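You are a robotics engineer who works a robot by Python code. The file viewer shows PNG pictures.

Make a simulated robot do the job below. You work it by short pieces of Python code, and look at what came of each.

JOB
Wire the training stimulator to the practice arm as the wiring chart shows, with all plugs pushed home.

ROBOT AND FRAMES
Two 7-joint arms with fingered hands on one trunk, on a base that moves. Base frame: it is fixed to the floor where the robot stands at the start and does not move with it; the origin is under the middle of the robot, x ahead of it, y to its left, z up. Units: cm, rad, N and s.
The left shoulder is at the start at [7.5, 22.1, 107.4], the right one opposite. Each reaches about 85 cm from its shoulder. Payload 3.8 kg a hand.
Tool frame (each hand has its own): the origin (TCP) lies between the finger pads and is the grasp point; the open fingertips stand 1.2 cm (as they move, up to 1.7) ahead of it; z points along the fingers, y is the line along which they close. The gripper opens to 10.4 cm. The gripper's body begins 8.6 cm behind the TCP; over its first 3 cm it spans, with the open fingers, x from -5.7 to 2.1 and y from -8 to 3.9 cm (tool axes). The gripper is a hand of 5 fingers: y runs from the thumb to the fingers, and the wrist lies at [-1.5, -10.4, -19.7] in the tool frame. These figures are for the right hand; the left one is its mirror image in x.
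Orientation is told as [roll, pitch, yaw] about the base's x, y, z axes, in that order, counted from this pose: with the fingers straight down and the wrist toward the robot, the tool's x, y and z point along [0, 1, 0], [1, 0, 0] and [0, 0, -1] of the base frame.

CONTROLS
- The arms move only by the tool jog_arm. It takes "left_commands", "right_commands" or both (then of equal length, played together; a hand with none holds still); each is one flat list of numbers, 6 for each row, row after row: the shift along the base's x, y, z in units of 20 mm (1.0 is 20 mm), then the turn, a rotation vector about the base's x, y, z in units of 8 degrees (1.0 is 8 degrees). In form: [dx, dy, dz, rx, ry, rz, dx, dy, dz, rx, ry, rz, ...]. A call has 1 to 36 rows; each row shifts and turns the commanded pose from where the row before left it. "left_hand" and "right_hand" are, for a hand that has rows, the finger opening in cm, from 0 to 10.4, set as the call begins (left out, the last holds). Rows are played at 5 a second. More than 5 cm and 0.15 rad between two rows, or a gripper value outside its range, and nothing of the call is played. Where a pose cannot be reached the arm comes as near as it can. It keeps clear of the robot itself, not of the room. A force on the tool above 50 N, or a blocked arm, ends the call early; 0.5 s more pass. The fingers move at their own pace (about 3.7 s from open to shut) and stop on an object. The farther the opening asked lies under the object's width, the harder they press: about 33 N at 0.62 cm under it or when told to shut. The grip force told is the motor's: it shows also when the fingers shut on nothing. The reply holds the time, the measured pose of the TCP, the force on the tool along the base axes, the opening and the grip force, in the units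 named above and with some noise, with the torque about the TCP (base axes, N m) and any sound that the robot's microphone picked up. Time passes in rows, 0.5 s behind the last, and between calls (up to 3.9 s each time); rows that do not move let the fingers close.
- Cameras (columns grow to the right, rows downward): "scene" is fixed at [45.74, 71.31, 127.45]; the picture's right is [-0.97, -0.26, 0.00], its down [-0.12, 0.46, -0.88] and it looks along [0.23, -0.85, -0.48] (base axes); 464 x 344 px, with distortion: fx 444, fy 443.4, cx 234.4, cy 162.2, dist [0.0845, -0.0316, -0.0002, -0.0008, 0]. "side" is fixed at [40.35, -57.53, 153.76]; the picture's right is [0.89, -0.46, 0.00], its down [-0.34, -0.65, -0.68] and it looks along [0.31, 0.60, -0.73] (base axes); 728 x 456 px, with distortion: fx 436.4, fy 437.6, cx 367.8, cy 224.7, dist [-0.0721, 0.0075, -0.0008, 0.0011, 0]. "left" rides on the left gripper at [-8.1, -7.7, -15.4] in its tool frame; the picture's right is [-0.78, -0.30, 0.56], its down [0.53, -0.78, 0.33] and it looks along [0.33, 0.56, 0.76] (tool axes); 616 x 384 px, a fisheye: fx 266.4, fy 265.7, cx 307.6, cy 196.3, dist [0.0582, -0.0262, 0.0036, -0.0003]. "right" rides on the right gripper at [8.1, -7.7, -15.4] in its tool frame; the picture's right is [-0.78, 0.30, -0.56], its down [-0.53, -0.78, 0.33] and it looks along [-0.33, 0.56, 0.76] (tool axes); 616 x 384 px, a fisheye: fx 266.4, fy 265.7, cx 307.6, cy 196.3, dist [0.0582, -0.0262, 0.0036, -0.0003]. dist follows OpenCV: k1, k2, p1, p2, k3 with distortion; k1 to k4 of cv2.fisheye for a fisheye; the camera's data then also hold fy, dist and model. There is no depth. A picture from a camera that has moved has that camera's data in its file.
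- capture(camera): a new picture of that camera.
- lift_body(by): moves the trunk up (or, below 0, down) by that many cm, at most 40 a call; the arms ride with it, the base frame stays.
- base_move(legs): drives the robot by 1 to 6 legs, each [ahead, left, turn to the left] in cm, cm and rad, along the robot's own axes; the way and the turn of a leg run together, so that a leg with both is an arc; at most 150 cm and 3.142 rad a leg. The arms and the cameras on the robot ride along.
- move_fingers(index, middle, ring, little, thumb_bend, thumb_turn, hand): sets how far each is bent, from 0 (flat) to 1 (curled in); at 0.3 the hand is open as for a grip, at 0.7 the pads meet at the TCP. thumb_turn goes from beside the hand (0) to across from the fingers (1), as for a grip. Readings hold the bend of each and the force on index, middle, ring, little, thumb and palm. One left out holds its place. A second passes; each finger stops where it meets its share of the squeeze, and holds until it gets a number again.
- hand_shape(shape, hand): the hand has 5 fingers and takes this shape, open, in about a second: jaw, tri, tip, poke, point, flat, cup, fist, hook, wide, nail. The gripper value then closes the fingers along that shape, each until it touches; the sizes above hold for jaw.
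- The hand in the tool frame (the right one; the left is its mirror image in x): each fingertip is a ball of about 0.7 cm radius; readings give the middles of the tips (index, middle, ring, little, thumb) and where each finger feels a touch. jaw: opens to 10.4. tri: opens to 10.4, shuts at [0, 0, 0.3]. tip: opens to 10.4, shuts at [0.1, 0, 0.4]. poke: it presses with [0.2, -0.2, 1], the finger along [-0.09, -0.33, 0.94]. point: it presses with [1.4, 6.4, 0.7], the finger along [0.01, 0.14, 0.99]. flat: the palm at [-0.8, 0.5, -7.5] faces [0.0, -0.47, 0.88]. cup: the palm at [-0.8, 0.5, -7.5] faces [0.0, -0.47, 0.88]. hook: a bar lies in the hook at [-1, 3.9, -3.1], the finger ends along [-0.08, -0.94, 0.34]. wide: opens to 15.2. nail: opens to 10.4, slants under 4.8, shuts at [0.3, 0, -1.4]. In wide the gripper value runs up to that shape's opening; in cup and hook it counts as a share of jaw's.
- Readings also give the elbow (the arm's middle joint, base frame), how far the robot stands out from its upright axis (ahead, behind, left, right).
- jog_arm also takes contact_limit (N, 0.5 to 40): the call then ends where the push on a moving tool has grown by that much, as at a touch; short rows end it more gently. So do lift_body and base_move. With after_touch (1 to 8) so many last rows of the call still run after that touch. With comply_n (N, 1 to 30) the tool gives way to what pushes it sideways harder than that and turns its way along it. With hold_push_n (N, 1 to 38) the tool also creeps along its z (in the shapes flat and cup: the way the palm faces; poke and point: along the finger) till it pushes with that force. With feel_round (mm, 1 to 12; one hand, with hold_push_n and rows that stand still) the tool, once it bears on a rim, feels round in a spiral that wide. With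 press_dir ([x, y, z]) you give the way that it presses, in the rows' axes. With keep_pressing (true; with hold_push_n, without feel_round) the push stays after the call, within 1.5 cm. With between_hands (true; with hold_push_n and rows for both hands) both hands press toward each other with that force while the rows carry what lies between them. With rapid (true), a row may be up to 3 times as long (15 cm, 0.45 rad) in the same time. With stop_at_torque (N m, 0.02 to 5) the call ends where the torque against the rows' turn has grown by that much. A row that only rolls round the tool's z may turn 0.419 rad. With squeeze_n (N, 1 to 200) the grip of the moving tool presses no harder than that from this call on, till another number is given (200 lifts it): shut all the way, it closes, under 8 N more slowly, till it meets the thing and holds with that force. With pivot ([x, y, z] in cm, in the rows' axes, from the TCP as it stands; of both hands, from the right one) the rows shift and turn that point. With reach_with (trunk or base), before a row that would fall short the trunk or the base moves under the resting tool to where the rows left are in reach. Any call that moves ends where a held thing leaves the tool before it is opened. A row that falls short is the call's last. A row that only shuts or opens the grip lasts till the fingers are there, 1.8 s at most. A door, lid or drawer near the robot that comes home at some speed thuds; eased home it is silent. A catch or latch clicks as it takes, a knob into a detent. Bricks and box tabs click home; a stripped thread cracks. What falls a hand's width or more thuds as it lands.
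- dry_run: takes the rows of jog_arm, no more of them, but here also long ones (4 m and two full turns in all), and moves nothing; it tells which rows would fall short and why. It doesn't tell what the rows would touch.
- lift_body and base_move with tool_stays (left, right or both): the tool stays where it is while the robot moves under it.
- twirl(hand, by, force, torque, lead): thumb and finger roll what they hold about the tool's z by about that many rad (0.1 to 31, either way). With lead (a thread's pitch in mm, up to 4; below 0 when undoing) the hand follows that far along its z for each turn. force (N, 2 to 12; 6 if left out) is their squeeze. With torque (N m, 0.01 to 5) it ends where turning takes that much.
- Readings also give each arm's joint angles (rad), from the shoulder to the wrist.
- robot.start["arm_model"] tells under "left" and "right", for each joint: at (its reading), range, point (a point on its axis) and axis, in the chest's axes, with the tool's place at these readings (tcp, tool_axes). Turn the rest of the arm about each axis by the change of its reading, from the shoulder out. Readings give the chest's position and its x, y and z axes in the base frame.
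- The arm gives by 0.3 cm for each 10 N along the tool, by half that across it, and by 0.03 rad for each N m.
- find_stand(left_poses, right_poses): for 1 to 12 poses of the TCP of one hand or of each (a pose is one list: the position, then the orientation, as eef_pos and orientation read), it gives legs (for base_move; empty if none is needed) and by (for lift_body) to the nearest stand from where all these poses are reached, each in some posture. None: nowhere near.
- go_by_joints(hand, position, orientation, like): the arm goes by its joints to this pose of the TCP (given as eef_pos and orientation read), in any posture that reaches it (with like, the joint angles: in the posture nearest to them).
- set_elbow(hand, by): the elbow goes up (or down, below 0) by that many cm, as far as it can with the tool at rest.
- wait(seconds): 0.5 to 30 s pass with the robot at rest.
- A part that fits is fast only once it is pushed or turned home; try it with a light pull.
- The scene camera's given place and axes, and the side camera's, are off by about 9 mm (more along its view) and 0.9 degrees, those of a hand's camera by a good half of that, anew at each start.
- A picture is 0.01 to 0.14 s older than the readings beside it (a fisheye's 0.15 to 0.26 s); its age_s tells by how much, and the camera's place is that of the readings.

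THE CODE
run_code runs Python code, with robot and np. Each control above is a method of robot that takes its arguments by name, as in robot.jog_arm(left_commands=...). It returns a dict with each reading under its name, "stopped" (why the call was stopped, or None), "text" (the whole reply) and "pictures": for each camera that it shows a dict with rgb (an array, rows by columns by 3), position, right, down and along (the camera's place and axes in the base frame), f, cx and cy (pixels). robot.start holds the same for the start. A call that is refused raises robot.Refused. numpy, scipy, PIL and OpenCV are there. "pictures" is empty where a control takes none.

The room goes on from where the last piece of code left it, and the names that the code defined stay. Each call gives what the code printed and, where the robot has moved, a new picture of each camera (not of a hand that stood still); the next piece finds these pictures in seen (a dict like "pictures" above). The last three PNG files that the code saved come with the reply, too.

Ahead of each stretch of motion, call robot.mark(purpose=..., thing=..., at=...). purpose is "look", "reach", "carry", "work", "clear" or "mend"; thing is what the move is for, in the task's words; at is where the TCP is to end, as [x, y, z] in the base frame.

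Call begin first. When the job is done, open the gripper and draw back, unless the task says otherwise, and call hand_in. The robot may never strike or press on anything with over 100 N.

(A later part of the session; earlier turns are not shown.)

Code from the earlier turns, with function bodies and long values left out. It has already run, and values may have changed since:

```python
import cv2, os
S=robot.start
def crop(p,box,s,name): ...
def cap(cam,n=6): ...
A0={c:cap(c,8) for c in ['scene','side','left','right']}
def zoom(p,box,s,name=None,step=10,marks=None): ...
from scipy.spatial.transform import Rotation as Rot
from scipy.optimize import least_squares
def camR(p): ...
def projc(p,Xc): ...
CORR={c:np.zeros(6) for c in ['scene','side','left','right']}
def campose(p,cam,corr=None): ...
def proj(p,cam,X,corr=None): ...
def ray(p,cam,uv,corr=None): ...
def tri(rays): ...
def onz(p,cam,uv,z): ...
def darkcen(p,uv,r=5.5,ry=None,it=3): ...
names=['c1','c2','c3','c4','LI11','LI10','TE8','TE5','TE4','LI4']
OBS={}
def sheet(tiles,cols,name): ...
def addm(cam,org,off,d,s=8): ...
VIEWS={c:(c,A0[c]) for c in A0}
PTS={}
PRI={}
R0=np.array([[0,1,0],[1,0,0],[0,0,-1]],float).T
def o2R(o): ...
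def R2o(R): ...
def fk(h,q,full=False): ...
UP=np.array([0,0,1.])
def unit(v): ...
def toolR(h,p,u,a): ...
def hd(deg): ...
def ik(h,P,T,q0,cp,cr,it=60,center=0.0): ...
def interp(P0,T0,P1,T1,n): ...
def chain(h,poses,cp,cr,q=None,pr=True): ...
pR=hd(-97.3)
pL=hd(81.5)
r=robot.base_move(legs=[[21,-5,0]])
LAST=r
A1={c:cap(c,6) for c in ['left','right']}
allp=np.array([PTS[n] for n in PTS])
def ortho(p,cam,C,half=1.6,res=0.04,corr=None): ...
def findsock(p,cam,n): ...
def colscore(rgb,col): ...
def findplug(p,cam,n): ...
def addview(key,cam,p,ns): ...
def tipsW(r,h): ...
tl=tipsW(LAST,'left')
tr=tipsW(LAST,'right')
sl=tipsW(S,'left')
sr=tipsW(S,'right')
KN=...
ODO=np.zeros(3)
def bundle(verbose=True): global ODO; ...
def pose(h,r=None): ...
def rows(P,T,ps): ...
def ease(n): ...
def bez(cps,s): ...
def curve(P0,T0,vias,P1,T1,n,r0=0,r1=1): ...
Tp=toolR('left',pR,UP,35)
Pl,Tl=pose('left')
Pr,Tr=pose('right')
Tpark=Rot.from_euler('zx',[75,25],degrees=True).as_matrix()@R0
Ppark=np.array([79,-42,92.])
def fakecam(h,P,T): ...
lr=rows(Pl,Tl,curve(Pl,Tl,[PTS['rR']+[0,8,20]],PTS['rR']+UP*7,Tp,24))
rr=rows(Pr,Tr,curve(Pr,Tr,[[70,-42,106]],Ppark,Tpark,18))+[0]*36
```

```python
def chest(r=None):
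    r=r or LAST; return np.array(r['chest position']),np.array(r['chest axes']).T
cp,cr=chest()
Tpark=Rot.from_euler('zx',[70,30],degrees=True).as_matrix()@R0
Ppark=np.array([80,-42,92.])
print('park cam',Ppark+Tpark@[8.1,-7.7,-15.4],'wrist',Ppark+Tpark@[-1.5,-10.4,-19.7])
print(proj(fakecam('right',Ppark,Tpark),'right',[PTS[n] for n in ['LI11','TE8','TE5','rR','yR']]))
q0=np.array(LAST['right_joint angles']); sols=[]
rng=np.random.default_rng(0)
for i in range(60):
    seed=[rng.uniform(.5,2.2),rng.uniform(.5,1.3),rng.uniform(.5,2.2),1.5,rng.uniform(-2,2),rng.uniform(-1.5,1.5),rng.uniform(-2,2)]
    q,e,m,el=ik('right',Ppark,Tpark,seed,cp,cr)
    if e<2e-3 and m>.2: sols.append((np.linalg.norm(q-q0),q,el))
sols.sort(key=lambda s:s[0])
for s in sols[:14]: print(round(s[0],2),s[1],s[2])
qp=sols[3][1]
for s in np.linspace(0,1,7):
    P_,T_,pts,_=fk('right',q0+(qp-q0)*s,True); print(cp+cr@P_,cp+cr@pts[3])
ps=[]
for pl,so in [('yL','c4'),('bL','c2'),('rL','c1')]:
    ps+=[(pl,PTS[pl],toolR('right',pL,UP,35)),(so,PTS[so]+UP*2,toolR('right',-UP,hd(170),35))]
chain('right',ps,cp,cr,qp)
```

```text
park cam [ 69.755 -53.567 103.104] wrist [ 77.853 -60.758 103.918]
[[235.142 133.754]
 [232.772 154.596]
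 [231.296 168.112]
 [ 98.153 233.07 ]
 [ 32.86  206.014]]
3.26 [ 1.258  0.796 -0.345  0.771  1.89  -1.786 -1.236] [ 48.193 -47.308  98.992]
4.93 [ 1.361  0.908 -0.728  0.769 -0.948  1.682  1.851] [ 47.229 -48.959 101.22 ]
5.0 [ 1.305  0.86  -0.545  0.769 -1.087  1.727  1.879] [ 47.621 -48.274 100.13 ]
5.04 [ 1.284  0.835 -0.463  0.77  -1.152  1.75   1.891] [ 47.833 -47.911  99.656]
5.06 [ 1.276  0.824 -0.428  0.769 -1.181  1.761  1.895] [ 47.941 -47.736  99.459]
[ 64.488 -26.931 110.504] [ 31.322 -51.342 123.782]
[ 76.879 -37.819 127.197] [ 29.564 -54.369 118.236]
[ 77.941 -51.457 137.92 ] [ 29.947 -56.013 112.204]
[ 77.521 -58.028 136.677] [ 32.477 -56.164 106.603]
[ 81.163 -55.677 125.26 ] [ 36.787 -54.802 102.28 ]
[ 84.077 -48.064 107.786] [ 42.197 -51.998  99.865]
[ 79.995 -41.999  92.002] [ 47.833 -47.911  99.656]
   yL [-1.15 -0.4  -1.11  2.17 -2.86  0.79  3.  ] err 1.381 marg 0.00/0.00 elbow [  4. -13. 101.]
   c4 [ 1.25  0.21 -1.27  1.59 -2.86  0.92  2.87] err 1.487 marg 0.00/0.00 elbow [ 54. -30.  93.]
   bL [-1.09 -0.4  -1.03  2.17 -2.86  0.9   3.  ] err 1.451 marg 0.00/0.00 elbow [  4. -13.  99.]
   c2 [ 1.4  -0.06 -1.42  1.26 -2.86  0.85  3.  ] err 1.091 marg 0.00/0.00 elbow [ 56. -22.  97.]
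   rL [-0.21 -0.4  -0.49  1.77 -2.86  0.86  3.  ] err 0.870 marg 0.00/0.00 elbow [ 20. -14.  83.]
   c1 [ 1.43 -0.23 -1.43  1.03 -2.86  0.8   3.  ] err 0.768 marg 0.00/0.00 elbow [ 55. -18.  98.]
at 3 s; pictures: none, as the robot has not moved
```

```python
for yaw,roll,pit,camp in [(30,20,0,(66,-52,103)),(40,20,0,(66,-52,103)),(30,25,-10,(68,-52,101)),(20,30,0,(68,-52,101)),(35,10,-20,(66,-52,100))]:
    T=Rot.from_euler('yzx',[pit,yaw,roll],degrees=True).as_matrix()@R0
    Pk=np.array(camp)-T@[8.1,-7.7,-15.4]
    q,e,m,el=ik('right',Pk,T,[1.3,1.1,1.0,1.5,0,-1.2,0],cp,cr,100,0.05)
    print(yaw,roll,pit,Pk,q,round(e,3),round(m,2),el, proj(fakecam('right',Pk,T),'right',[PTS[n] for n in ['LI11','TE5','rR','yR']]).round(0).tolist())
    for sd in ([1.3,1.1,1.0,1.5,0,1.2,0],[1.3,1.1,1.0,1.5,2,-1.2,0]):
        q,e,m,el=ik('right',Pk,T,sd,cp,cr,100,0.05); print('     ',q,round(e,3),round(m,2),el)
for sd in ([1.1,0.1,1.4,1.7,0,1.2,-1.7],[1.1,0.1,1.4,1.7,0,-1.2,-1.7],[1.1,0.1,1.4,1.7,2.5,-1.2,1.4]):
    q,e,m,el=ik('right',ps[0][1],ps[0][2],sd,cp,cr,100,0.05); print(q,e,m,el); chain('right',ps,cp,cr,q)
```

```text
30 20 0 [ 76.718 -49.707  87.446] [ 1.004  0.386  0.689  1.273  0.695 -1.984 -0.841] 0.0 0.02 [ 48.74  -39.875  90.276] [[130.0, 47.0], [147.0, 80.0], [72.0, 219.0], [2.0, 247.0]]
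      [2.121 0.155 2.076 1.273 1.805 1.652 1.352] 0.0 0.36 [ 56.123 -34.237 115.137]
      [ 0.814  0.667  0.373  1.274  1.184 -1.747 -0.661] 0.0 0.26 [ 43.231 -46.056  90.455]
40 20 0 [ 77.105 -47.913  88.099] [ 1.013  0.423  0.608  1.217  0.83  -2.    -0.919] 0.0 0.01 [ 48.694 -40.684  90.854] [[168.0, 52.0], [181.0, 88.0], [87.0, 209.0], [12.0, 223.0]]
      [2.142 0.173 2.128 1.217 1.738 1.699 1.251] 0.0 0.31 [ 55.889 -34.677 115.536]
      [ 0.87   0.671  0.312  1.217  1.261 -1.786 -0.788] 0.0 0.22 [ 44.232 -46.007  91.305]
30 25 -10 [ 80.933 -47.865  87.67 ] [ 1.09   0.282  0.845  1.177  0.662 -1.881 -0.895] 0.0 0.13 [ 50.762 -37.411  91.112] [[96.0, 104.0], [112.0, 137.0], [36.0, 286.0], [-33.0, 313.0]]
      [ 0.839  0.818  0.095  1.089 -1.545  1.405 -3.002] 0.85 0.0 [ 42.353 -48.653  93.016]
      [ 0.895  0.504  0.52   1.177  1.117 -1.682 -0.73 ] 0.0 0.32 [ 46.039 -42.539  89.549]
20 30 0 [ 78.006 -48.611  85.174] [ 1.04   0.288  0.835  1.224  0.566 -1.944 -0.742] 0.0 0.06 [ 49.887 -37.555  90.081] [[94.0, 91.0], [116.0, 118.0], [69.0, 278.0], [7.0, 323.0]]
      [ 0.725  0.94   0.005  1.178 -1.484  1.377 -3.002] 0.627 0.0 [ 39.353 -50.797  93.88 ]
      [ 0.816  0.555  0.478  1.224  1.094 -1.721 -0.532] 0.0 0.29 [ 44.183 -43.685  88.888]
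35 10 -20 [ 80.888 -49.416  88.435] [ 1.045  0.285  0.828  1.271  0.71  -1.848 -1.068] 0.0 0.16 [ 50.02  -37.46   90.186] [[99.0, 63.0], [110.0, 98.0], [3.0, 225.0], [-73.0, 237.0]]
      [ 1.445  0.532  0.892  0.035  0.443  2.007 -1.481] 3.204 0.0 [ 52.603 -39.977  96.356]
      [ 0.855  0.5    0.551  1.271  1.109 -1.652 -0.912] 0.0 0.36 [ 45.275 -42.494  88.803]
[ 1.347 -0.144 -1.683  1.633 -2.86   1.358 -0.881] 0.0001677630881929315 0.0023547582338019346 [ 54.22  -20.082  94.765]
   yL [ 1.76 -0.25 -1.96  1.63 -2.56  1.2  -0.52] err 0.000 marg 0.15/0.07 elbow [ 56. -17. 105.]
   c4 [ 2.13  0.02 -2.26  1.59 -2.78  0.64 -2.29] err 0.000 marg 0.08/0.08 elbow [ 57. -25. 115.]
   bL [ 1.64 -0.15 -1.86  1.58 -2.64  1.17 -0.7 ] err 0.000 marg 0.23/0.13 elbow [ 57. -20. 102.]
   c2 [ 2.04 -0.22 -2.2   1.26 -2.58  0.6  -2.46] err 0.000 marg 0.18/0.18 elbow [ 56. -18. 112.]
   rL [ 1.63 -0.13 -1.84  1.44 -2.6   1.05 -0.81] err 0.000 marg 0.26/0.20 elbow [ 57. -21. 102.]
   c1 [ 1.95 -0.34 -2.16  1.03 -2.47  0.58 -2.63] err 0.000 marg 0.06/0.06 elbow [ 55. -15. 110.]
[ 0.311 -0.397 -1.006  1.633 -0.529 -1.235  1.317] 0.00011985869731424614 0.004315692072348054 [ 32.482 -13.492  81.735]
   yL [ 0.69 -0.22 -1.23  1.63 -0.23 -1.37  1.67] err 0.000 marg 0.18/0.04 elbow [ 42. -18.  83.]
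   c4 [ 1.53  0.25 -1.58  1.59  0.32 -0.85  0.04] err 0.000 marg 0.65/0.22 elbow [ 57. -31. 100.]
   bL [ 0.82 -0.18 -1.21  1.58 -0.11 -1.32  1.69] err 0.000 marg 0.23/0.23 elbow [ 45. -19.  85.]
   c2 [ 1.59 -0.05 -1.65  1.26  0.37 -0.8   0.09] err 0.000 marg 0.35/0.24 elbow [ 57. -23. 101.]
   rL [ 0.96 -0.16 -1.21  1.44  0.03 -1.22  1.7 ] err 0.000 marg 0.24/0.24 elbow [ 49. -20.  87.]
   c1 [ 1.62 -0.23 -1.69  1.03  0.43 -0.74  0.09] err 0.000 marg 0.18/0.18 elbow [ 56. -18. 102.]
[ 0.307 -0.399 -1.004  1.633 -0.531 -1.234  1.314] 0.00012663135824912203 0.002120644099428304 [ 32.388 -13.437  81.751]
   yL [ 0.69 -0.22 -1.23  1.63 -0.23 -1.37  1.67] err 0.000 marg 0.18/0.04 elbow [ 42. -18.  83.]
   c4 [ 1.53  0.25 -1.58  1.59  0.32 -0.85  0.04] err 0.000 marg 0.65/0.22 elbow [ 57. -31. 100.]
   bL [ 0.81 -0.18 -1.21  1.58 -0.11 -1.32  1.69] err 0.000 marg 0.23/0.23 elbow [ 45. -19.  85.]
   c2 [ 1.59 -0.05 -1.65  1.26  0.37 -0.8   0.09] err 0.000 marg 0.35/0.24 elbow [ 57. -23. 101.]
   rL [ 0.96 -0.16 -1.21  1.44  0.03 -1.22  1.7 ] err 0.000 marg 0.24/0.24 elbow [ 49. -20.  87.]
   c1 [ 1.62 -0.23 -1.69  1.03  0.43 -0.74  0.09] err 0.000 marg 0.18/0.18 elbow [ 56. -18. 102.]
at 3 s; pictures: none, as the robot has not moved
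```

```python
Tpark=Rot.from_euler('yzx',[-10,45,20],degrees=True).as_matrix()@R0
Ppark=np.array((66,-52,103))-Tpark@[8.1,-7.7,-15.4]
print(Ppark,proj(fakecam('right',Ppark,Tpark),'right',[PTS[n] for n in ['LI11','TE5','rR','yR']]).round(0).tolist())
for sd in ([0.9,0.7,0.3,1.2,1.3,-1.7,-.8],[1.1,0.8,0,1.2,1.7,-1.7,-.8]):
    qp,e,m,el=ik('right',Ppark,Tpark,sd,cp,cr); print(qp,e,m,el)
    for s in np.linspace(0,1,7):
        P_,T_,pts,_=fk('right',q0+(qp-q0)*s,True); print('   ',cp+cr@P_,cp+cr@pts[3])
rr=rows(Pr,Tr,curve(Pr,Tr,[[72,-44,106]],Ppark,Tpark,18))
print(robot.dry_run(right_commands=rr)['text'])
```

```text
[ 78.981 -45.837  90.527] [[158.0, 98.0], [169.0, 134.0], [69.0, 250.0], [-7.0, 253.0]]
[ 0.882  0.639  0.338  1.204  1.385 -1.723 -0.841] 5.5393990500258016e-05 0.28380610694491537 [ 44.74  -45.345  91.042]
    [ 64.488 -26.931 110.504] [ 31.322 -51.342 123.782]
    [ 66.872 -35.641 115.366] [ 30.127 -54.603 117.557]
    [ 68.007 -44.635 115.872] [ 30.481 -56.184 110.759]
    [ 69.227 -51.615 112.062] [ 32.422 -55.986 104.089]
    [ 71.496 -54.686 105.218] [ 35.748 -54.018  98.229]
    [ 74.981 -52.778  97.359] [ 40.045 -50.397  93.749]
    [ 78.978 -45.839  90.528] [ 44.74  -45.345  91.042]
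[ 0.821  0.839  0.102  1.204  1.677 -1.54  -0.834] 1.0120521371871026e-05 0.4671013654002254 [ 41.841 -49.052  93.143]
    [ 64.488 -26.931 110.504] [ 31.322 -51.342 123.782]
    [ 66.963 -34.694 113.939] [ 30.229 -54.289 118.363]
    [ 68.571 -42.466 113.839] [ 30.348 -55.953 112.442]
    [ 70.186 -48.545 110.336] [ 31.734 -56.248 106.504]
    [ 72.443 -51.558 104.349] [ 34.289 -55.153 101.034]
    [ 75.499 -50.699  97.264] [ 37.777 -52.717  96.467]
    [ 78.979 -45.839  90.528] [ 41.841 -49.052  93.143]
every row is in reach
right fingertips at the last pose, as now bent (base frame): [[82.7, -41.8, 92.8], [84.0, -42.8, 92.3], [85.1, -44.2, 92.3], [85.8, -46.1, 93.5], [74.9, -49.2, 88.0]]
at 3 s; pictures: scene, side
```

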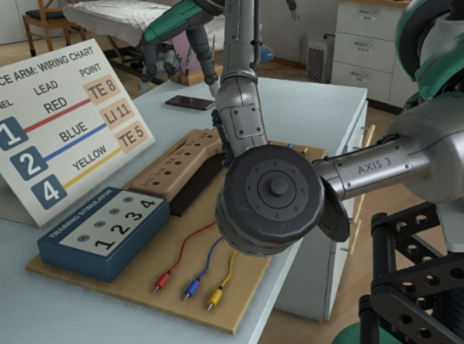

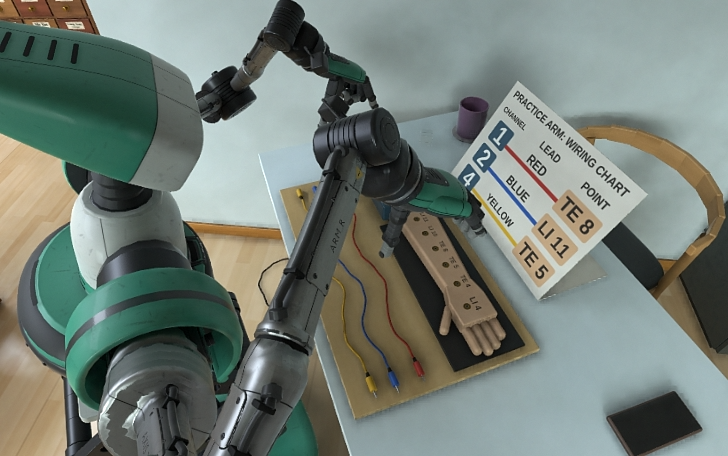

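```python
def show(r,h):
    global LAST
    LAST=r
    print('t',r.get('time'),'stopped:',r['stopped'])
    for k in r:
        if k.startswith(h) and 'fingertips' not in k and 'shape' not in k: print(' ',k,r[k])
    print('  tips',r[h+'_fingertips'][0],r[h+'_fingertips'][4],'chest',r['chest position'])
    known=set(S.keys())
    for k in r:
        if k not in known and not k.startswith(h): print(' *',k,r[k])
robot.mark(purpose='clear',thing='right arm, out of the way of the left hand',at=Ppark.tolist())
r=robot.go_by_joints(hand='right',position=Ppark.tolist(),orientation=R2o(Tpark).tolist(),like=qp.tolist()); show(r,'right')
Pl,Tl=pose('left')
tgt=PTS['rR']+UP*5.5
robot.mark(purpose='reach',thing='red lead, plug for the practice arm',at=(PTS['rR']+UP*.3).tolist())
r=robot.jog_arm(left_commands=rows(Pl,Tl,curve(Pl,Tl,[PTS['rR']+[0,8,20]],tgt,Tp,24)),left_hand=3.0); show(r,'left')
CMD={'left':(tgt,Tp),'right':(Ppark,Tpark)}
print(tgt,R2o(Tp))
A2={c:cap(c,6) for c in ['left','right']}
allp=np.array([PTS[n] for n in PTS])
sheet([zoom(A2[c],(0,0,616,384),2.5,None,50,proj(A2[c],c,np.vstack([allp,tipsW(LAST,'left')[[0,4]]]))) for c in A2],1,'v2.png')
```

```text
t 6.2 stopped: None
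  right_eef_pos [79.15, -45.81, 90.43]
  right_orientation [0.267, -0.411, 0.71]
  right_contact_force [-0.4, -0.5, -0.3]
  right_wrist_torque [0.0, 0.01, 0.03]
  right_opening 10.35
  right_finger_force 0.1
  right_bend [0.3, 0.3, 0.3, 0.3, 0.3, 0.97]
  right_finger forces [0.0, 0.1, 0.1, 0.0, 0.0, 0.0]
  right_joint angles [0.817, 0.853, 0.084, 1.211, 1.696, -1.525, -0.831]
  right_elbow [42.08, -49.38, 93.15]
  tips [0.55, 5.74, 0.27] [0.05, -5.92, 0.21] chest [24.97, -4.97, 108.4]
t 11.3 stopped: None
  left_eef_pos [63.88, -31.21, 83.35]
  left_orientation [-0.609, -0.002, -0.124]
  left_contact_force [0.0, 0.0, -0.6]
  left_wrist_torque [-0.01, -0.02, 0.01]
  left_opening 2.84
  left_finger_force 0.1
  left_bend [0.58, 0.93, 0.95, 0.96, 0.59, 1.0]
  left_finger forces [0.0, 0.0, 0.0, 0.0, 0.0, 0.0]
  left_joint angles [1.356, 0.045, -1.478, 1.763, 0.452, -1.189, 1.843]
  left_elbow [55.39, 15.15, 94.97]
  left joints allow a turn about the tool's z of [2.967, -1.745]
  tips [0.03, 2.14, 0.42] [0.01, -2.25, 0.29] chest [25.04, -5.09, 108.43]
[ 63.996 -31.214  83.273] [-0.611  0.    -0.127]
at 11 s; pictures: scene, right, left, side, v2.png
```

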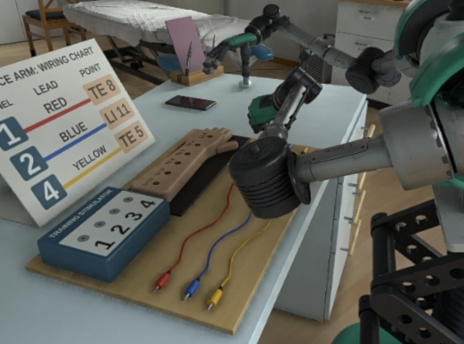

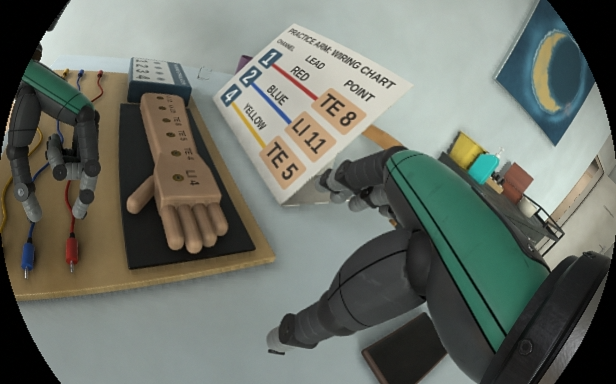

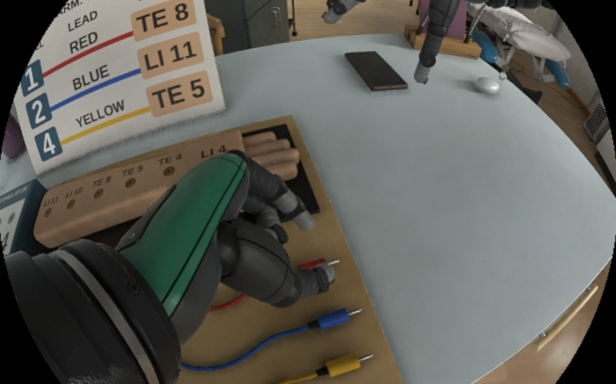

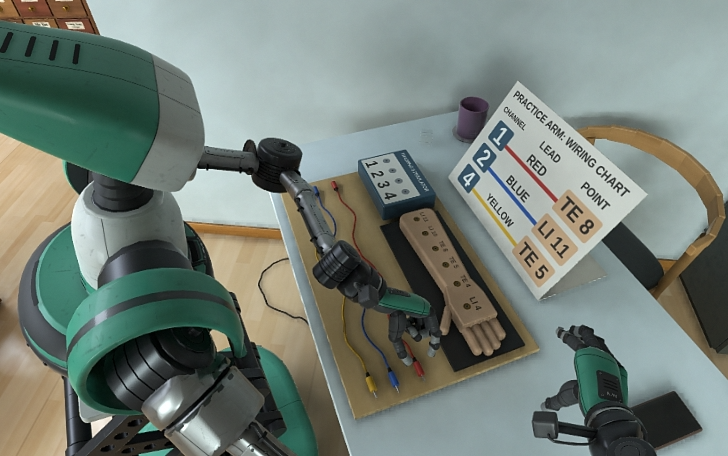

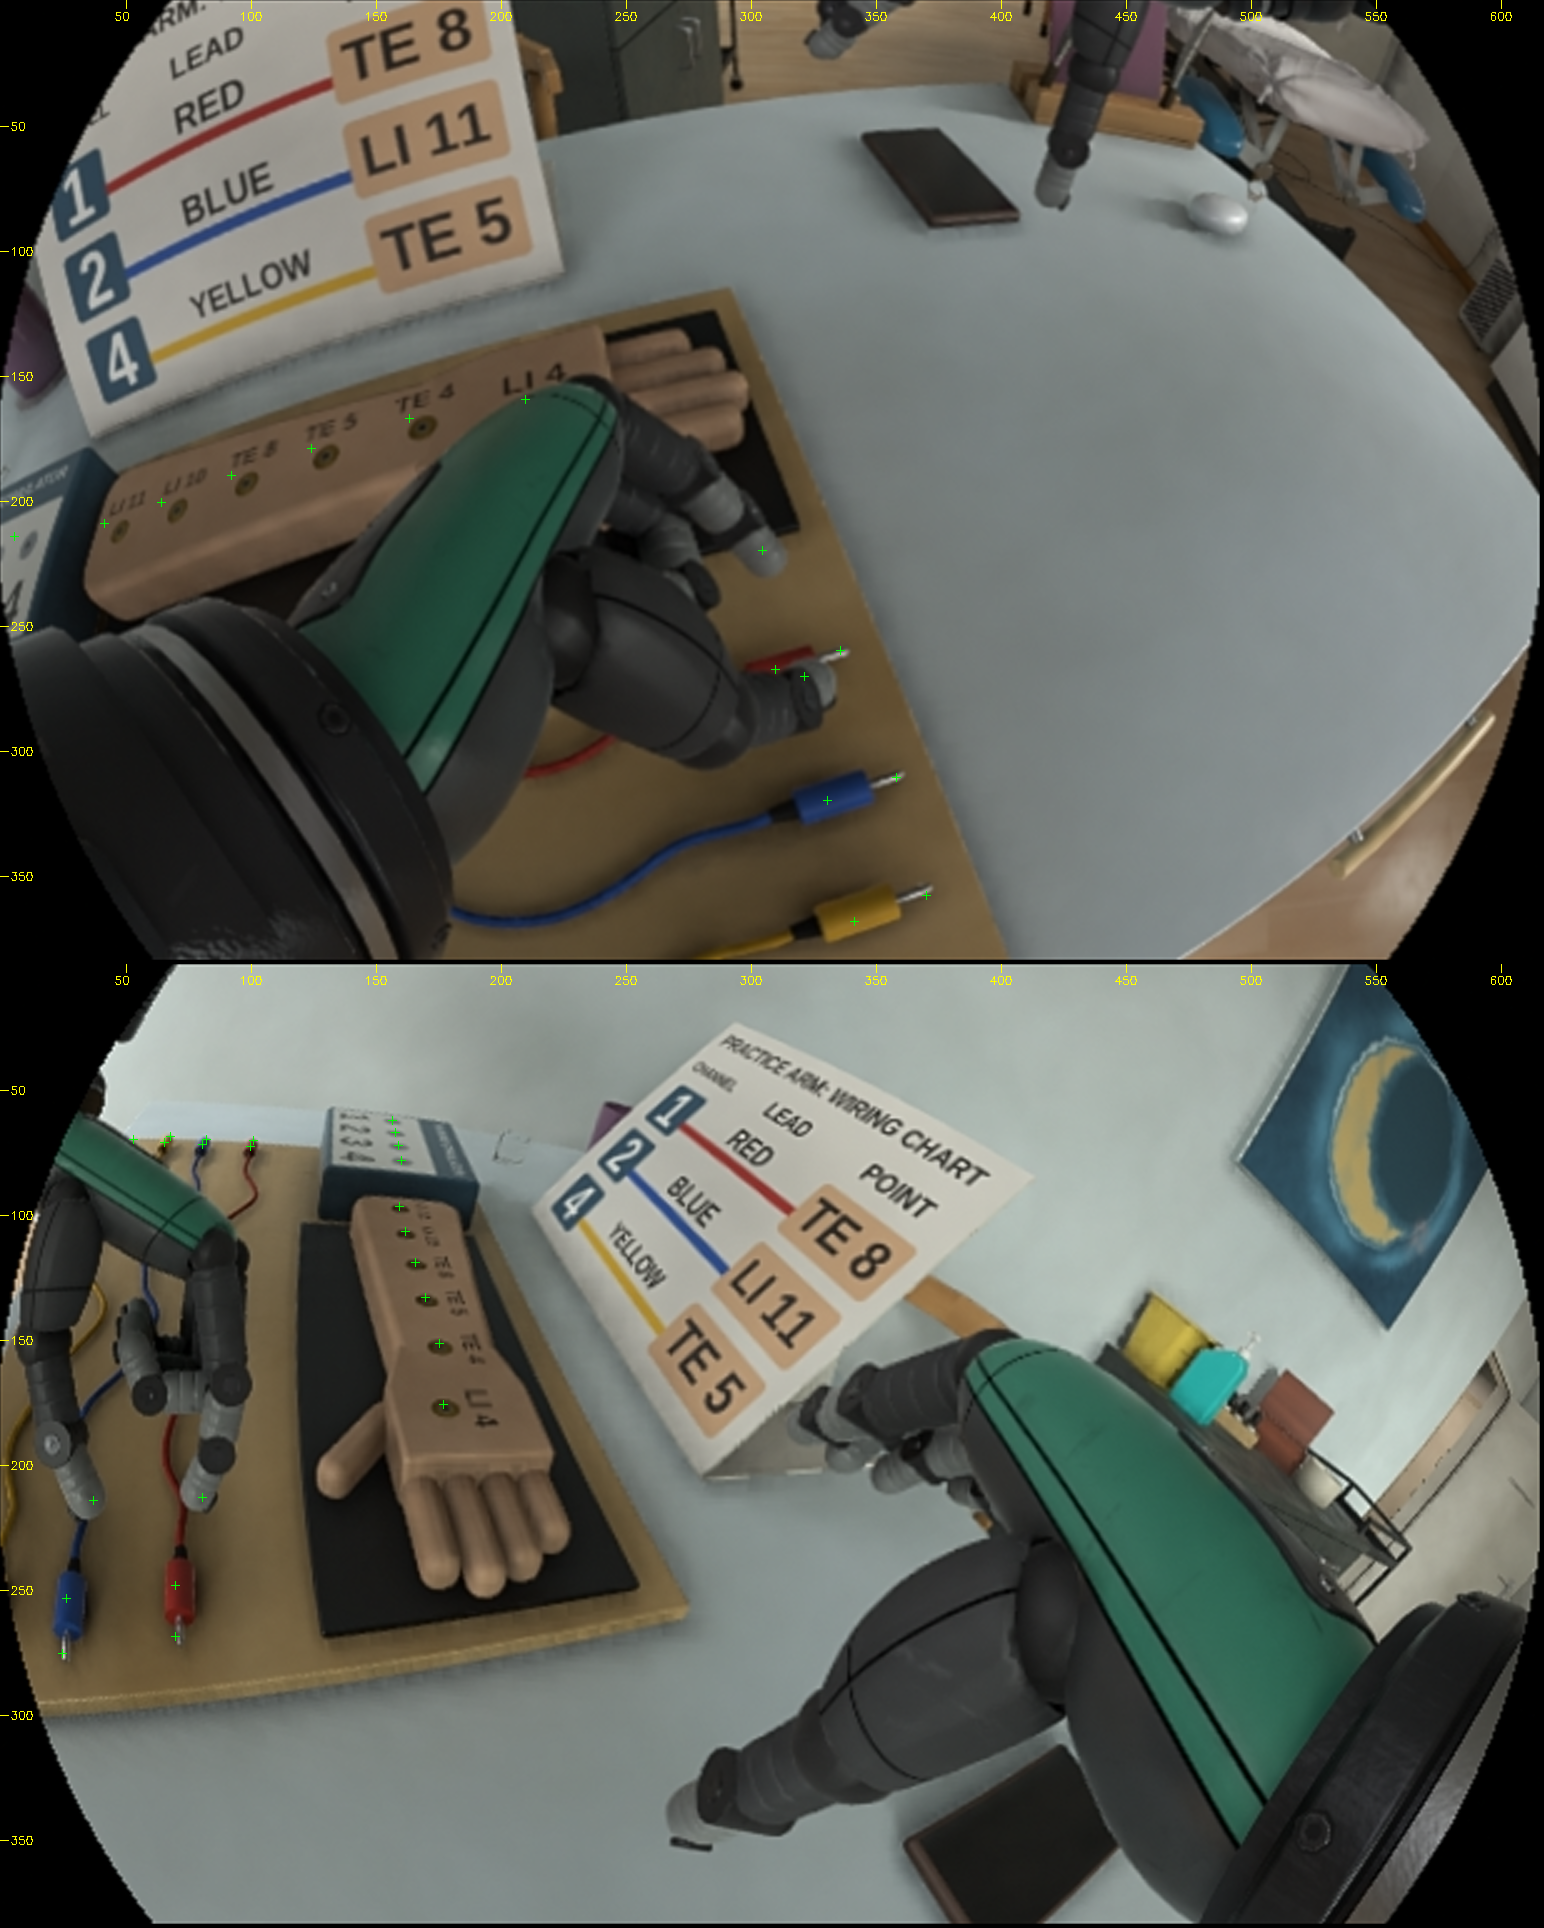

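```python
def findsock(p,cam,n,uv=None):
    C=PTS[n].copy() if uv is None else onz(p,cam,uv,PTS[n][2])
    for it in range(4):
        o,Pw=ortho(p,cam,C); gq=o.astype(float)[...,2] if n[0]!='c' else o.astype(float).mean(2); d=np.linalg.norm(Pw-C,axis=2); m=d<(1.25 if n[0]=='c' else 1.1)
        bg=np.percentile(gq[m],82); lo=np.percentile(gq[m],22)
        w=np.clip((bg-gq)/(bg-lo)-0.25,0,0.45)*m
        C=(Pw*w[...,None]).sum((0,1))/w.sum()
    return proj(p,cam,C)[0],C-PTS[n],np.sqrt(w.sum()/0.45*0.04**2/np.pi)
def addview(key,cam,p,ns,guess={}):
    VIEWS[key]=(cam,p)
    for n in ns:
        uv,d,a=findsock(p,cam,n,guess.get(n)) if n in names else findplug(p,cam,n); OBS[(key,n)]=uv; print(key,n,uv,d[:2],round(a,2))
addview('l2','left',A2['left'],['c4','LI11','LI10','TE8','TE5','TE4','bR','yR'],dict(c4=(11,218),LI11=(47.5,212),LI10=(70.5,203.6),TE8=(98,193),TE5=(129.6,182.4),TE4=(168.6,170.4)))
addview('r2','right',A2['right'],['c4','LI11','LI10','TE8','TE5','TE4','LI4','rR','bR'])
bundle(['c1','c4','LI11','TE8','TE5','rR','bR','yR','kR','rL'])
allp=np.vstack([[PTS[n] for n in PTS],tipsW(LAST,'left')[[0,4]],tipsW(LAST,'right')[[0,4]]])
sheet([zoom(A2['left'],(280,205,400,384),6,None,10,proj(A2['left'],'left',allp)),zoom(A2['right'],(5,170,105,290),8,None,10,proj(A2['right'],'right',allp))],2,'v3.png')
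```

```text
l2 c4 [ 10.93 217.66] [-1.502 -2.204] 0.89
l2 LI11 [ 47.459 212.245] [-1.224 -1.618] 0.73
l2 LI10 [ 70.493 203.843] [-1.133 -1.325] 0.73
l2 TE8 [ 98.141 193.147] [-1.058 -1.062] 0.73
l2 TE5 [129.93  182.307] [-0.975 -0.825] 0.73
l2 TE4 [168.635 170.607] [-0.88  -0.582] 0.73
l2 bR [332.395 318.633] [ 0.028 -0.181] 3.41
l2 yR [343.408 365.458] [ 0.135 -0.256] 3.21
r2 c4 [160.354  78.639] [-0.085 -0.492] 0.89
r2 LI11 [159.562  97.51 ] [-0.053 -0.473] 0.74
r2 LI10 [161.838 107.679] [-0.054 -0.425] 0.75
r2 TE8 [165.874 119.904] [-0.061 -0.421] 0.75
r2 TE5 [170.243 134.349] [-0.051 -0.416] 0.73
r2 TE4 [175.59  152.935] [-0.035 -0.364] 0.76
r2 LI4 [177.738 177.251] [-0.004 -0.338] 0.76
r2 rR [ 71.161 250.005] [ 0.129 -0.301] 4.12
r2 bR [ 27.38  255.518] [ 0.168 -0.293] 4.52
odo [-0.464 -0.062  0.002] cost 63.02619324132894
scene [ 1.096  0.099 -0.632] [ 0.516 -0.518  0.535]
side [-0.243  0.042 -1.751] [ 0.002 -0.312 -0.337]
left [ 0.038 -0.281 -1.045] [-0.201 -0.701 -0.165]
right [ 0.067 -0.054  1.088] [ 0.305 -0.08   0.602]
LI11 [81.846 -0.764 80.705] [0.064 0.064 0.085]
TE5 [ 80.356 -15.146  80.697] [0.06  0.054 0.084]
TE8 [ 80.861 -10.315  80.701] [0.06  0.056 0.084]
bR [ 58.852 -30.982  77.371] [0.067 0.06  0.087]
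c1 [85.266 20.387 81.704] [0.082 0.092 0.089]
c4 [83.664  7.734 81.7  ] [0.069 0.073 0.089]
kR [ 49.628 -33.886  76.325] [0.095 0.097 0.111]
rL [70.712 22.296 77.379] [0.099 0.106 0.09 ]
rR [ 64.031 -31.359  77.373] [0.072 0.066 0.087]
yR [ 54.711 -30.022  77.388] [0.068 0.064 0.09 ]
scene rms 0.30 worst yL [0.522 0.274]
side rms 0.41 worst tip9 [-0.078 -1.497]
left rms 0.18 worst yL [-0.308  0.274]
right rms 0.28 worst kR [0.011 0.882]
l1 rms 0.56 worst yL [ 0.375 -1.319]
r1 rms 0.84 worst tip5 [-0.636 -2.526]
l2 rms 0.24 worst bR [0.461 0.237]
r2 rms 0.12 worst rR [-0.282  0.019]
at 11 s; pictures: v3.png
```

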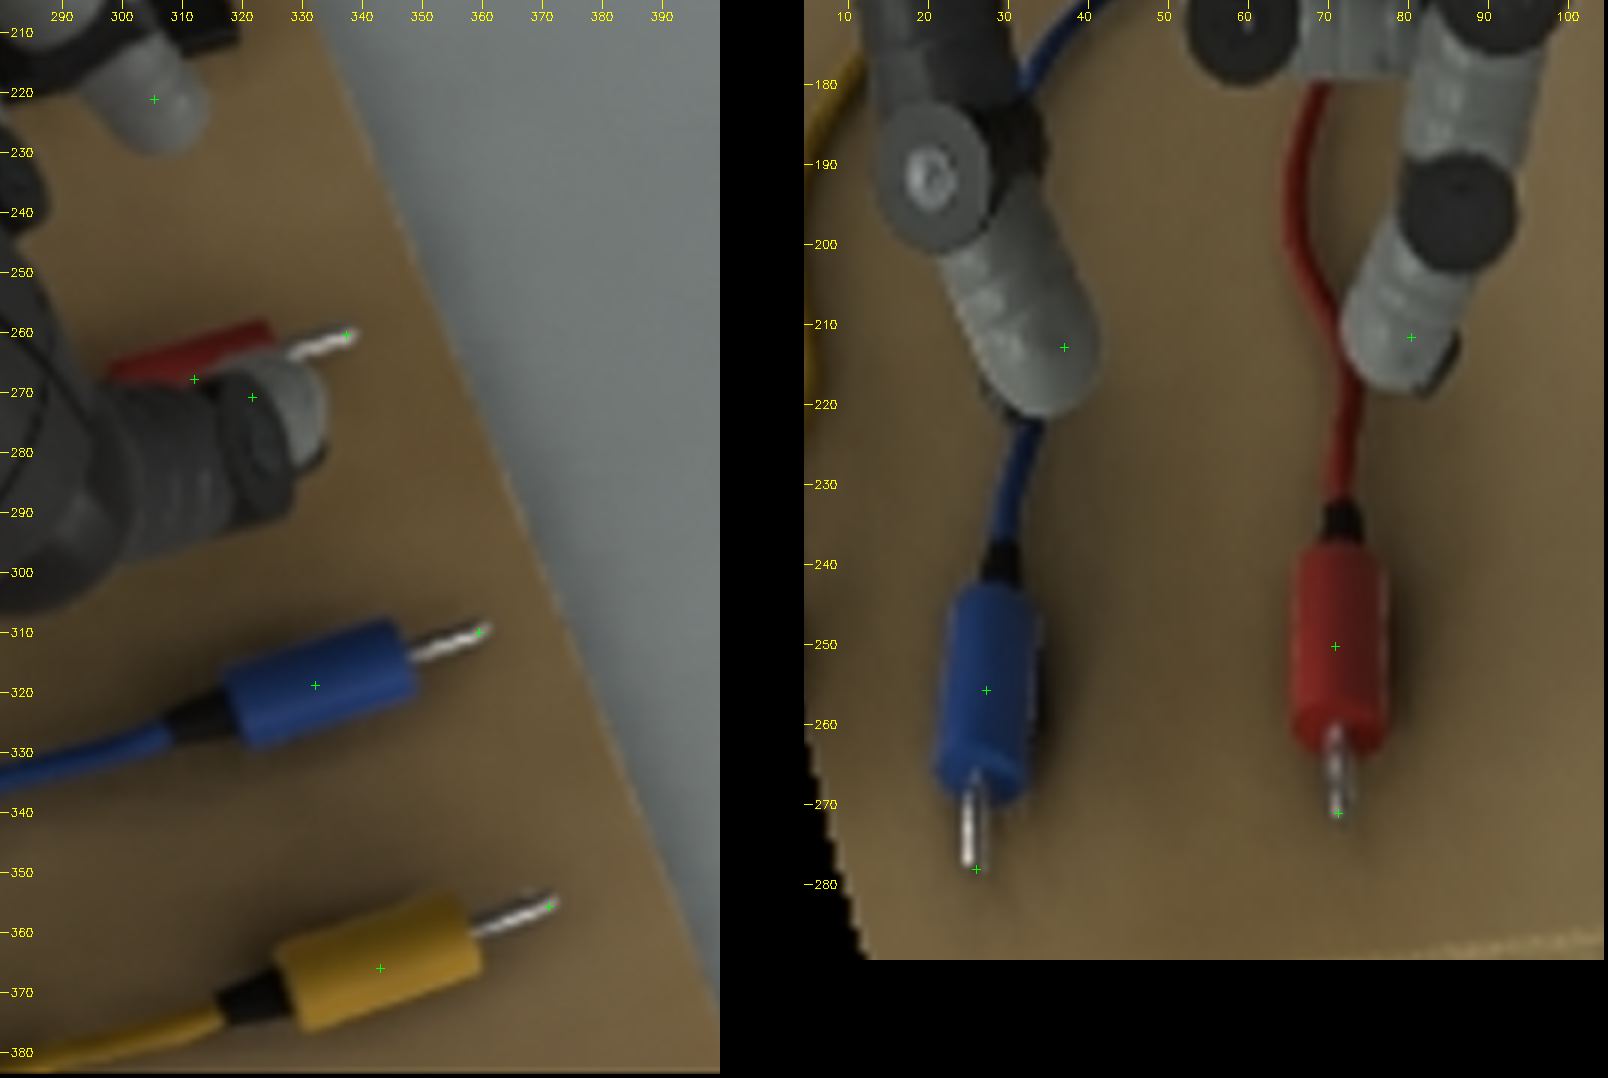

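```python
tl=tipsW(LAST,'left')
KN+=[('r2',tl[4],(34.6,214),.8,0),('r2',tl[0],(78.8,211.8),.8,0),('l2',tl[0],(305.8,221.6),1.1,0),('l2',tl[4],(323.2,273),1.3,0)]
for v,n,uv in [('l2','rRt',(339.6,260)),('l2','bRt',(361.8,309)),('l2','yRt',(373,354.8)),('r2','rRt',(71.4,272.3)),('r2','bRt',(25.6,278.7))]: OBS[(v,n)]=np.array(uv)
INTR={c:np.zeros(3) for c in CORR}
def withI(p,k):
    q=dict(p); q['f']=p['f']*(1+k[0]); q['fy']=p['fy']*(1+k[0]); q['cx']=p['cx']+k[1]; q['cy']=p['cy']+k[2]; return q
def bundle(verbose=True,intr=False,pv=.06,rv=.002,commit=True):
    global ODO
    pn=sorted({n for (v,n) in OBS}); pn=[n for n in pn if sum((v,n) in OBS for v in VIEWS)>=2]
    cams=['scene','side','left','right']; hv=[v for v in VIEWS if VIEWS[v][0] in('left','right')]
    X0=[PTS[n] if n in PTS else tri([ray(VIEWS[v][1],VIEWS[v][0],OBS[(v,n)]) for v in VIEWS if (v,n) in OBS])[0] for n in pn]
    x0=np.concatenate([CORR[c] for c in cams]+[np.zeros(6*len(hv)),np.zeros(12),ODO]+X0)
    o=39+6*len(hv)
    def res(x,det=False):
        r=[];X=x[o:].reshape(-1,3);D={}; od=x[o-3:o]; r.append(od/[.3,.3,.004]); K=x[o-15:o-3].reshape(4,3)
        r.append(K.ravel()); K=K*np.array([.01,2,2])*(1 if intr else 0)
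        Ro=cv2.Rodrigues(UP*od[2])[0]; to=np.array([od[0],od[1],0])
        for i,c in enumerate(cams):
            s=np.array([.6,.6,1.2,.01,.01,.01]) if i<2 else np.array([.3,.3,.8,.0055,.0055,.0055])
            r.append(x[6*i:6*i+6]/s)
        for j,v in enumerate(hv): r.append(x[24+6*j:30+6*j]/np.array([pv]*3+[rv]*3))
        for v,(c,p) in VIEWS.items():
            p=withI(p,K[cams.index(c)])
            idx=[i for i,n in enumerate(pn) if (v,n) in OBS]; D[v]={}
            cc=x[6*cams.index(c):6*cams.index(c)+6].copy()
            if v in hv: cc+=x[24+6*hv.index(v):30+6*hv.index(v)]
            if idx:
                XX=(X[idx]-to)@Ro if v in('left','right') else X[idx]
                e=proj(p,c,XX,cc)-np.array([OBS[(v,pn[i])] for i in idx])
                sg=np.array([0.15 if pn[i] in names else 0.5 for i in idx])[:,None]
                r.append((e/sg).ravel()); D[v]={pn[i]:e[k] for k,i in enumerate(idx)}
            for k,(vv,Pk,uv,sg,pre) in enumerate(KN):
                if vv==v:
                    e=proj(p,c,Ro@Pk+to if pre else Pk,cc)[0]-uv; r.append(e/sg); D[v]['tip%d'%k]=e
        for grp,sg in [(names[:4],.02),(names[4:],.02),(['rL','bL','yL','rR','bR','yR'],.04),(['kL','kR'],.05)]:
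            z=np.array([X[pn.index(n),2] for n in grp]); r.append((z-z.mean())/sg)
        for n,(val,sg) in PRI.items(): r.append((X[pn.index(n)]-val)/sg)
        return D if det else np.concatenate(r)
    s=least_squares(res,x0,loss='soft_l1',f_scale=2.5,x_scale='jac')
    cov=np.linalg.inv(s.jac.T@s.jac); sd=np.sqrt(np.diag(cov))
    if commit:
        for i,c in enumerate(cams): CORR[c]=s.x[6*i:6*i+6]
        ODO=s.x[o-3:o]
        for i,n in enumerate(pn): PTS[n]=s.x[o+3*i:o+3*i+3]
    D=res(s.x,True); print('odo',s.x[o-3:o],'cost',s.cost)
    if intr: print(s.x[o-15:o-3].reshape(4,3)*[1,2,2],sd[o-15:o-3])
    for i,c in enumerate(cams): print(c,s.x[6*i:6*i+3],np.degrees(s.x[6*i+3:6*i+6]))
    for i,n in enumerate(pn):
        if verbose is True or n in verbose: print(n,s.x[o+3*i:o+3*i+3],sd[o+3*i:o+3*i+3])
    for v in D: 
        w=max(D[v],key=lambda n:np.linalg.norm(D[v][n]))
        print(v,'rms %.2f'%np.sqrt(np.mean([e@e for e in D[v].values()])),'worst',w,D[v][w], s.x[24+6*hv.index(v):30+6*hv.index(v)] if v in hv else '')
L_=['c1','LI11','TE8','TE5','rR','rRt','bR','bRt','yR','yRt']
bundle(L_,intr=True,commit=False); print(); bundle(L_)
```

```text
odo [-0.331 -0.071  0.002] cost 55.15292331089397
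[[ 0.458  0.265  0.584]
 [-1.031  0.322 -0.139]
 [ 0.006  1.178  1.189]
 [-0.343 -0.8    0.909]] [0.578 0.805 0.882 0.619 0.817 0.807 0.19  0.604 0.444 0.245 0.528 0.537]
scene [ 0.942  0.052 -0.813] [ 0.458 -0.471  0.59 ]
side [-0.326 -0.029 -0.828] [-0.007 -0.144 -0.378]
left [ 0.008 -0.101 -0.93 ] [-0.056 -0.396 -0.14 ]
right [ 0.022 -0.083  1.328] [ 0.112 -0.12   0.592]
LI11 [81.981 -0.831 80.759] [0.073 0.067 0.072]
TE5 [ 80.478 -15.192  80.746] [0.058 0.053 0.07 ]
TE8 [ 80.987 -10.368  80.751] [0.062 0.056 0.071]
bR [ 58.981 -30.969  77.429] [0.055 0.053 0.074]
bRt [ 58.64  -33.653  77.34 ] [0.057 0.055 0.089]
c1 [85.417 20.29  81.764] [0.108 0.105 0.077]
rR [ 64.163 -31.368  77.433] [0.06  0.06  0.075]
rRt [ 63.831 -34.016  77.353] [0.057 0.055 0.09 ]
yR [ 54.849 -30.011  77.441] [0.06  0.057 0.078]
yRt [ 54.541 -32.599  77.49 ] [0.064 0.063 0.136]
scene rms 0.30 worst tip6 [0.682 0.345] 
side rms 0.39 worst tip9 [-0.485 -1.135] 
left rms 0.19 worst bR [-0.371  0.102] [-0.021  0.05  -0.022 -0.002  0.001 -0.   ]
right rms 0.32 worst kR [-0.062  0.802] [ 0.01   0.003 -0.018  0.001 -0.001  0.002]
l1 rms 0.52 worst tip1 [-0.515  1.511] [ 0.039  0.008  0.156  0.     0.    -0.002]
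r1 rms 0.46 worst tip3 [-0.716 -1.19 ] [-0.025 -0.007  0.04   0.001 -0.    -0.001]
l2 rms 0.55 worst tip13 [-0.162 -1.505] [-0.017 -0.064 -0.114  0.002 -0.003  0.002]
r2 rms 0.35 worst tip10 [ 0.866 -0.626] [ 0.015  0.    -0.015 -0.002  0.001  0.001]

odo [-0.325 -0.083  0.002] cost 60.240562253198036
scene [ 1.034  0.05  -0.332] [ 0.523 -0.545  0.519]
side [-0.146 -0.031 -1.624] [-0.036 -0.299 -0.35 ]
left [-0.027 -0.178 -0.872] [ 0.016 -0.555 -0.208]
right [ 0.085 -0.074  1.235] [ 0.322 -0.098  0.594]
LI11 [81.932 -0.824 80.733] [0.069 0.064 0.069]
TE5 [ 80.449 -15.17   80.724] [0.056 0.05  0.068]
TE8 [ 80.953 -10.35   80.728] [0.06  0.054 0.068]
bR [ 58.985 -30.958  77.413] [0.053 0.051 0.072]
bRt [ 58.646 -33.644  77.312] [0.055 0.053 0.087]
c1 [85.328 20.257 81.722] [0.096 0.098 0.073]
rR [ 64.161 -31.353  77.419] [0.058 0.057 0.073]
rRt [ 63.834 -33.999  77.328] [0.055 0.053 0.088]
yR [ 54.854 -29.999  77.43 ] [0.057 0.054 0.076]
yRt [ 54.548 -32.588  77.479] [0.061 0.059 0.133]
scene rms 0.31 worst tip6 [0.751 0.151] 
side rms 0.41 worst tip9 [-0.206 -1.303] 
left rms 0.19 worst bR [-0.398  0.165] [-0.018  0.041 -0.01  -0.002  0.001 -0.001]
right rms 0.33 worst kR [0.02  0.958] [ 0.02   0.003 -0.038  0.001 -0.001  0.001]
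l1 rms 0.68 worst tip1 [-0.702  2.161] [ 0.041  0.011  0.168  0.     0.001 -0.002]
r1 rms 0.52 worst tip3 [-0.878 -1.256] [-0.022 -0.006  0.033  0.001 -0.    -0.001]
l2 rms 0.56 worst tip13 [ 0.232 -1.354] [-0.023 -0.063 -0.151  0.002 -0.004  0.003]
r2 rms 0.38 worst tip10 [ 0.956 -0.8  ] [ 0.005  0.     0.011 -0.002  0.001  0.001]
at 11 s; pictures: none, as the robot has not moved
```

```python
PIN={'left':np.array([-0.03,-0.03,0.35]),'right':np.array([0.03,-0.03,0.35])}
def go(h,P1,T1=None,n=6,vias=[],grip=None,r0=0,r1=1,hold=0,**kw):
    P0,T0=pose(h); T1=T0 if T1 is None else T1
    a={h+'_commands':rows(P0,T0,curve(P0,T0,vias,np.array(P1,float),T1,n,r0,r1))+[0.]*6*hold}
    if grip is not None: a[h+'_hand']=grip
    r=robot.jog_arm(**a,**kw); show(r,h)
    P,T=pose(h); print('  err',P-P1,np.degrees(Rot.from_matrix(T@T1.T).as_rotvec()),'pinch',P+T@PIN[h]); return r
def views(X,name,cams=('left','right','side'),half=45,n=4,marks=None,s=None):
    V={c:cap(c,n) for c in cams}; tiles=[]
    for c in cams:
        u,v=proj(V[c],c,X)[0]; hh=half if c in('left','right') else half*0.6
        tiles.append(zoom(V[c],(u-hh,v-hh,u+hh,v+hh),360/hh,None,10,None if marks is None else proj(V[c],c,marks)))
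    sheet(tiles,2,name); return V
C=PTS['rR']+[0.02,0,0.08]
r=go('left',C-Tp@PIN['left'],Tp,10,grip=2.5,contact_limit=3)
V=views(C,'v4.png')
```

```text
t 14.2 stopped: stopped in row 10 (left hand): the force on the tool changed by as much as was asked; the commanded pose now lies on the row's line, as far along as the tool got
  left_eef_pos [64.18, -31.17, 78.37]
  left_orientation [-0.61, 0.001, -0.127]
  left_contact_force [1.0, 0.0, 0.1]
  left_wrist_torque [0.0, 0.04, 0.0]
  left_opening 2.39
  left_finger_force 0.0
  left_bend [0.6, 0.93, 0.95, 0.96, 0.61, 1.0]
  left_finger forces [0.1, 0.1, 0.0, 0.0, 0.1, 0.0]
  left_joint angles [1.288, 0.052, -1.539, 1.691, 0.375, -1.087, 1.857]
  left_elbow [54.46, 15.37, 93.09]
  left joints allow a turn about the tool's z of [2.793, -1.571]
  tips [0.06, 1.88, 0.36] [0.0, -2.08, 0.26] chest [25.05, -5.08, 108.41]
 * stopped in row 10 (left hand) the force on the tool changed by as much as was asked; the commanded pose now lies on the row's line, as far along as the tool got
  err [-0.06  -0.036  0.602] [0.056 0.051 0.023] pinch [ 64.121 -31.389  78.1  ]
at 14 s; pictures: scene, left, side, v4.png
```

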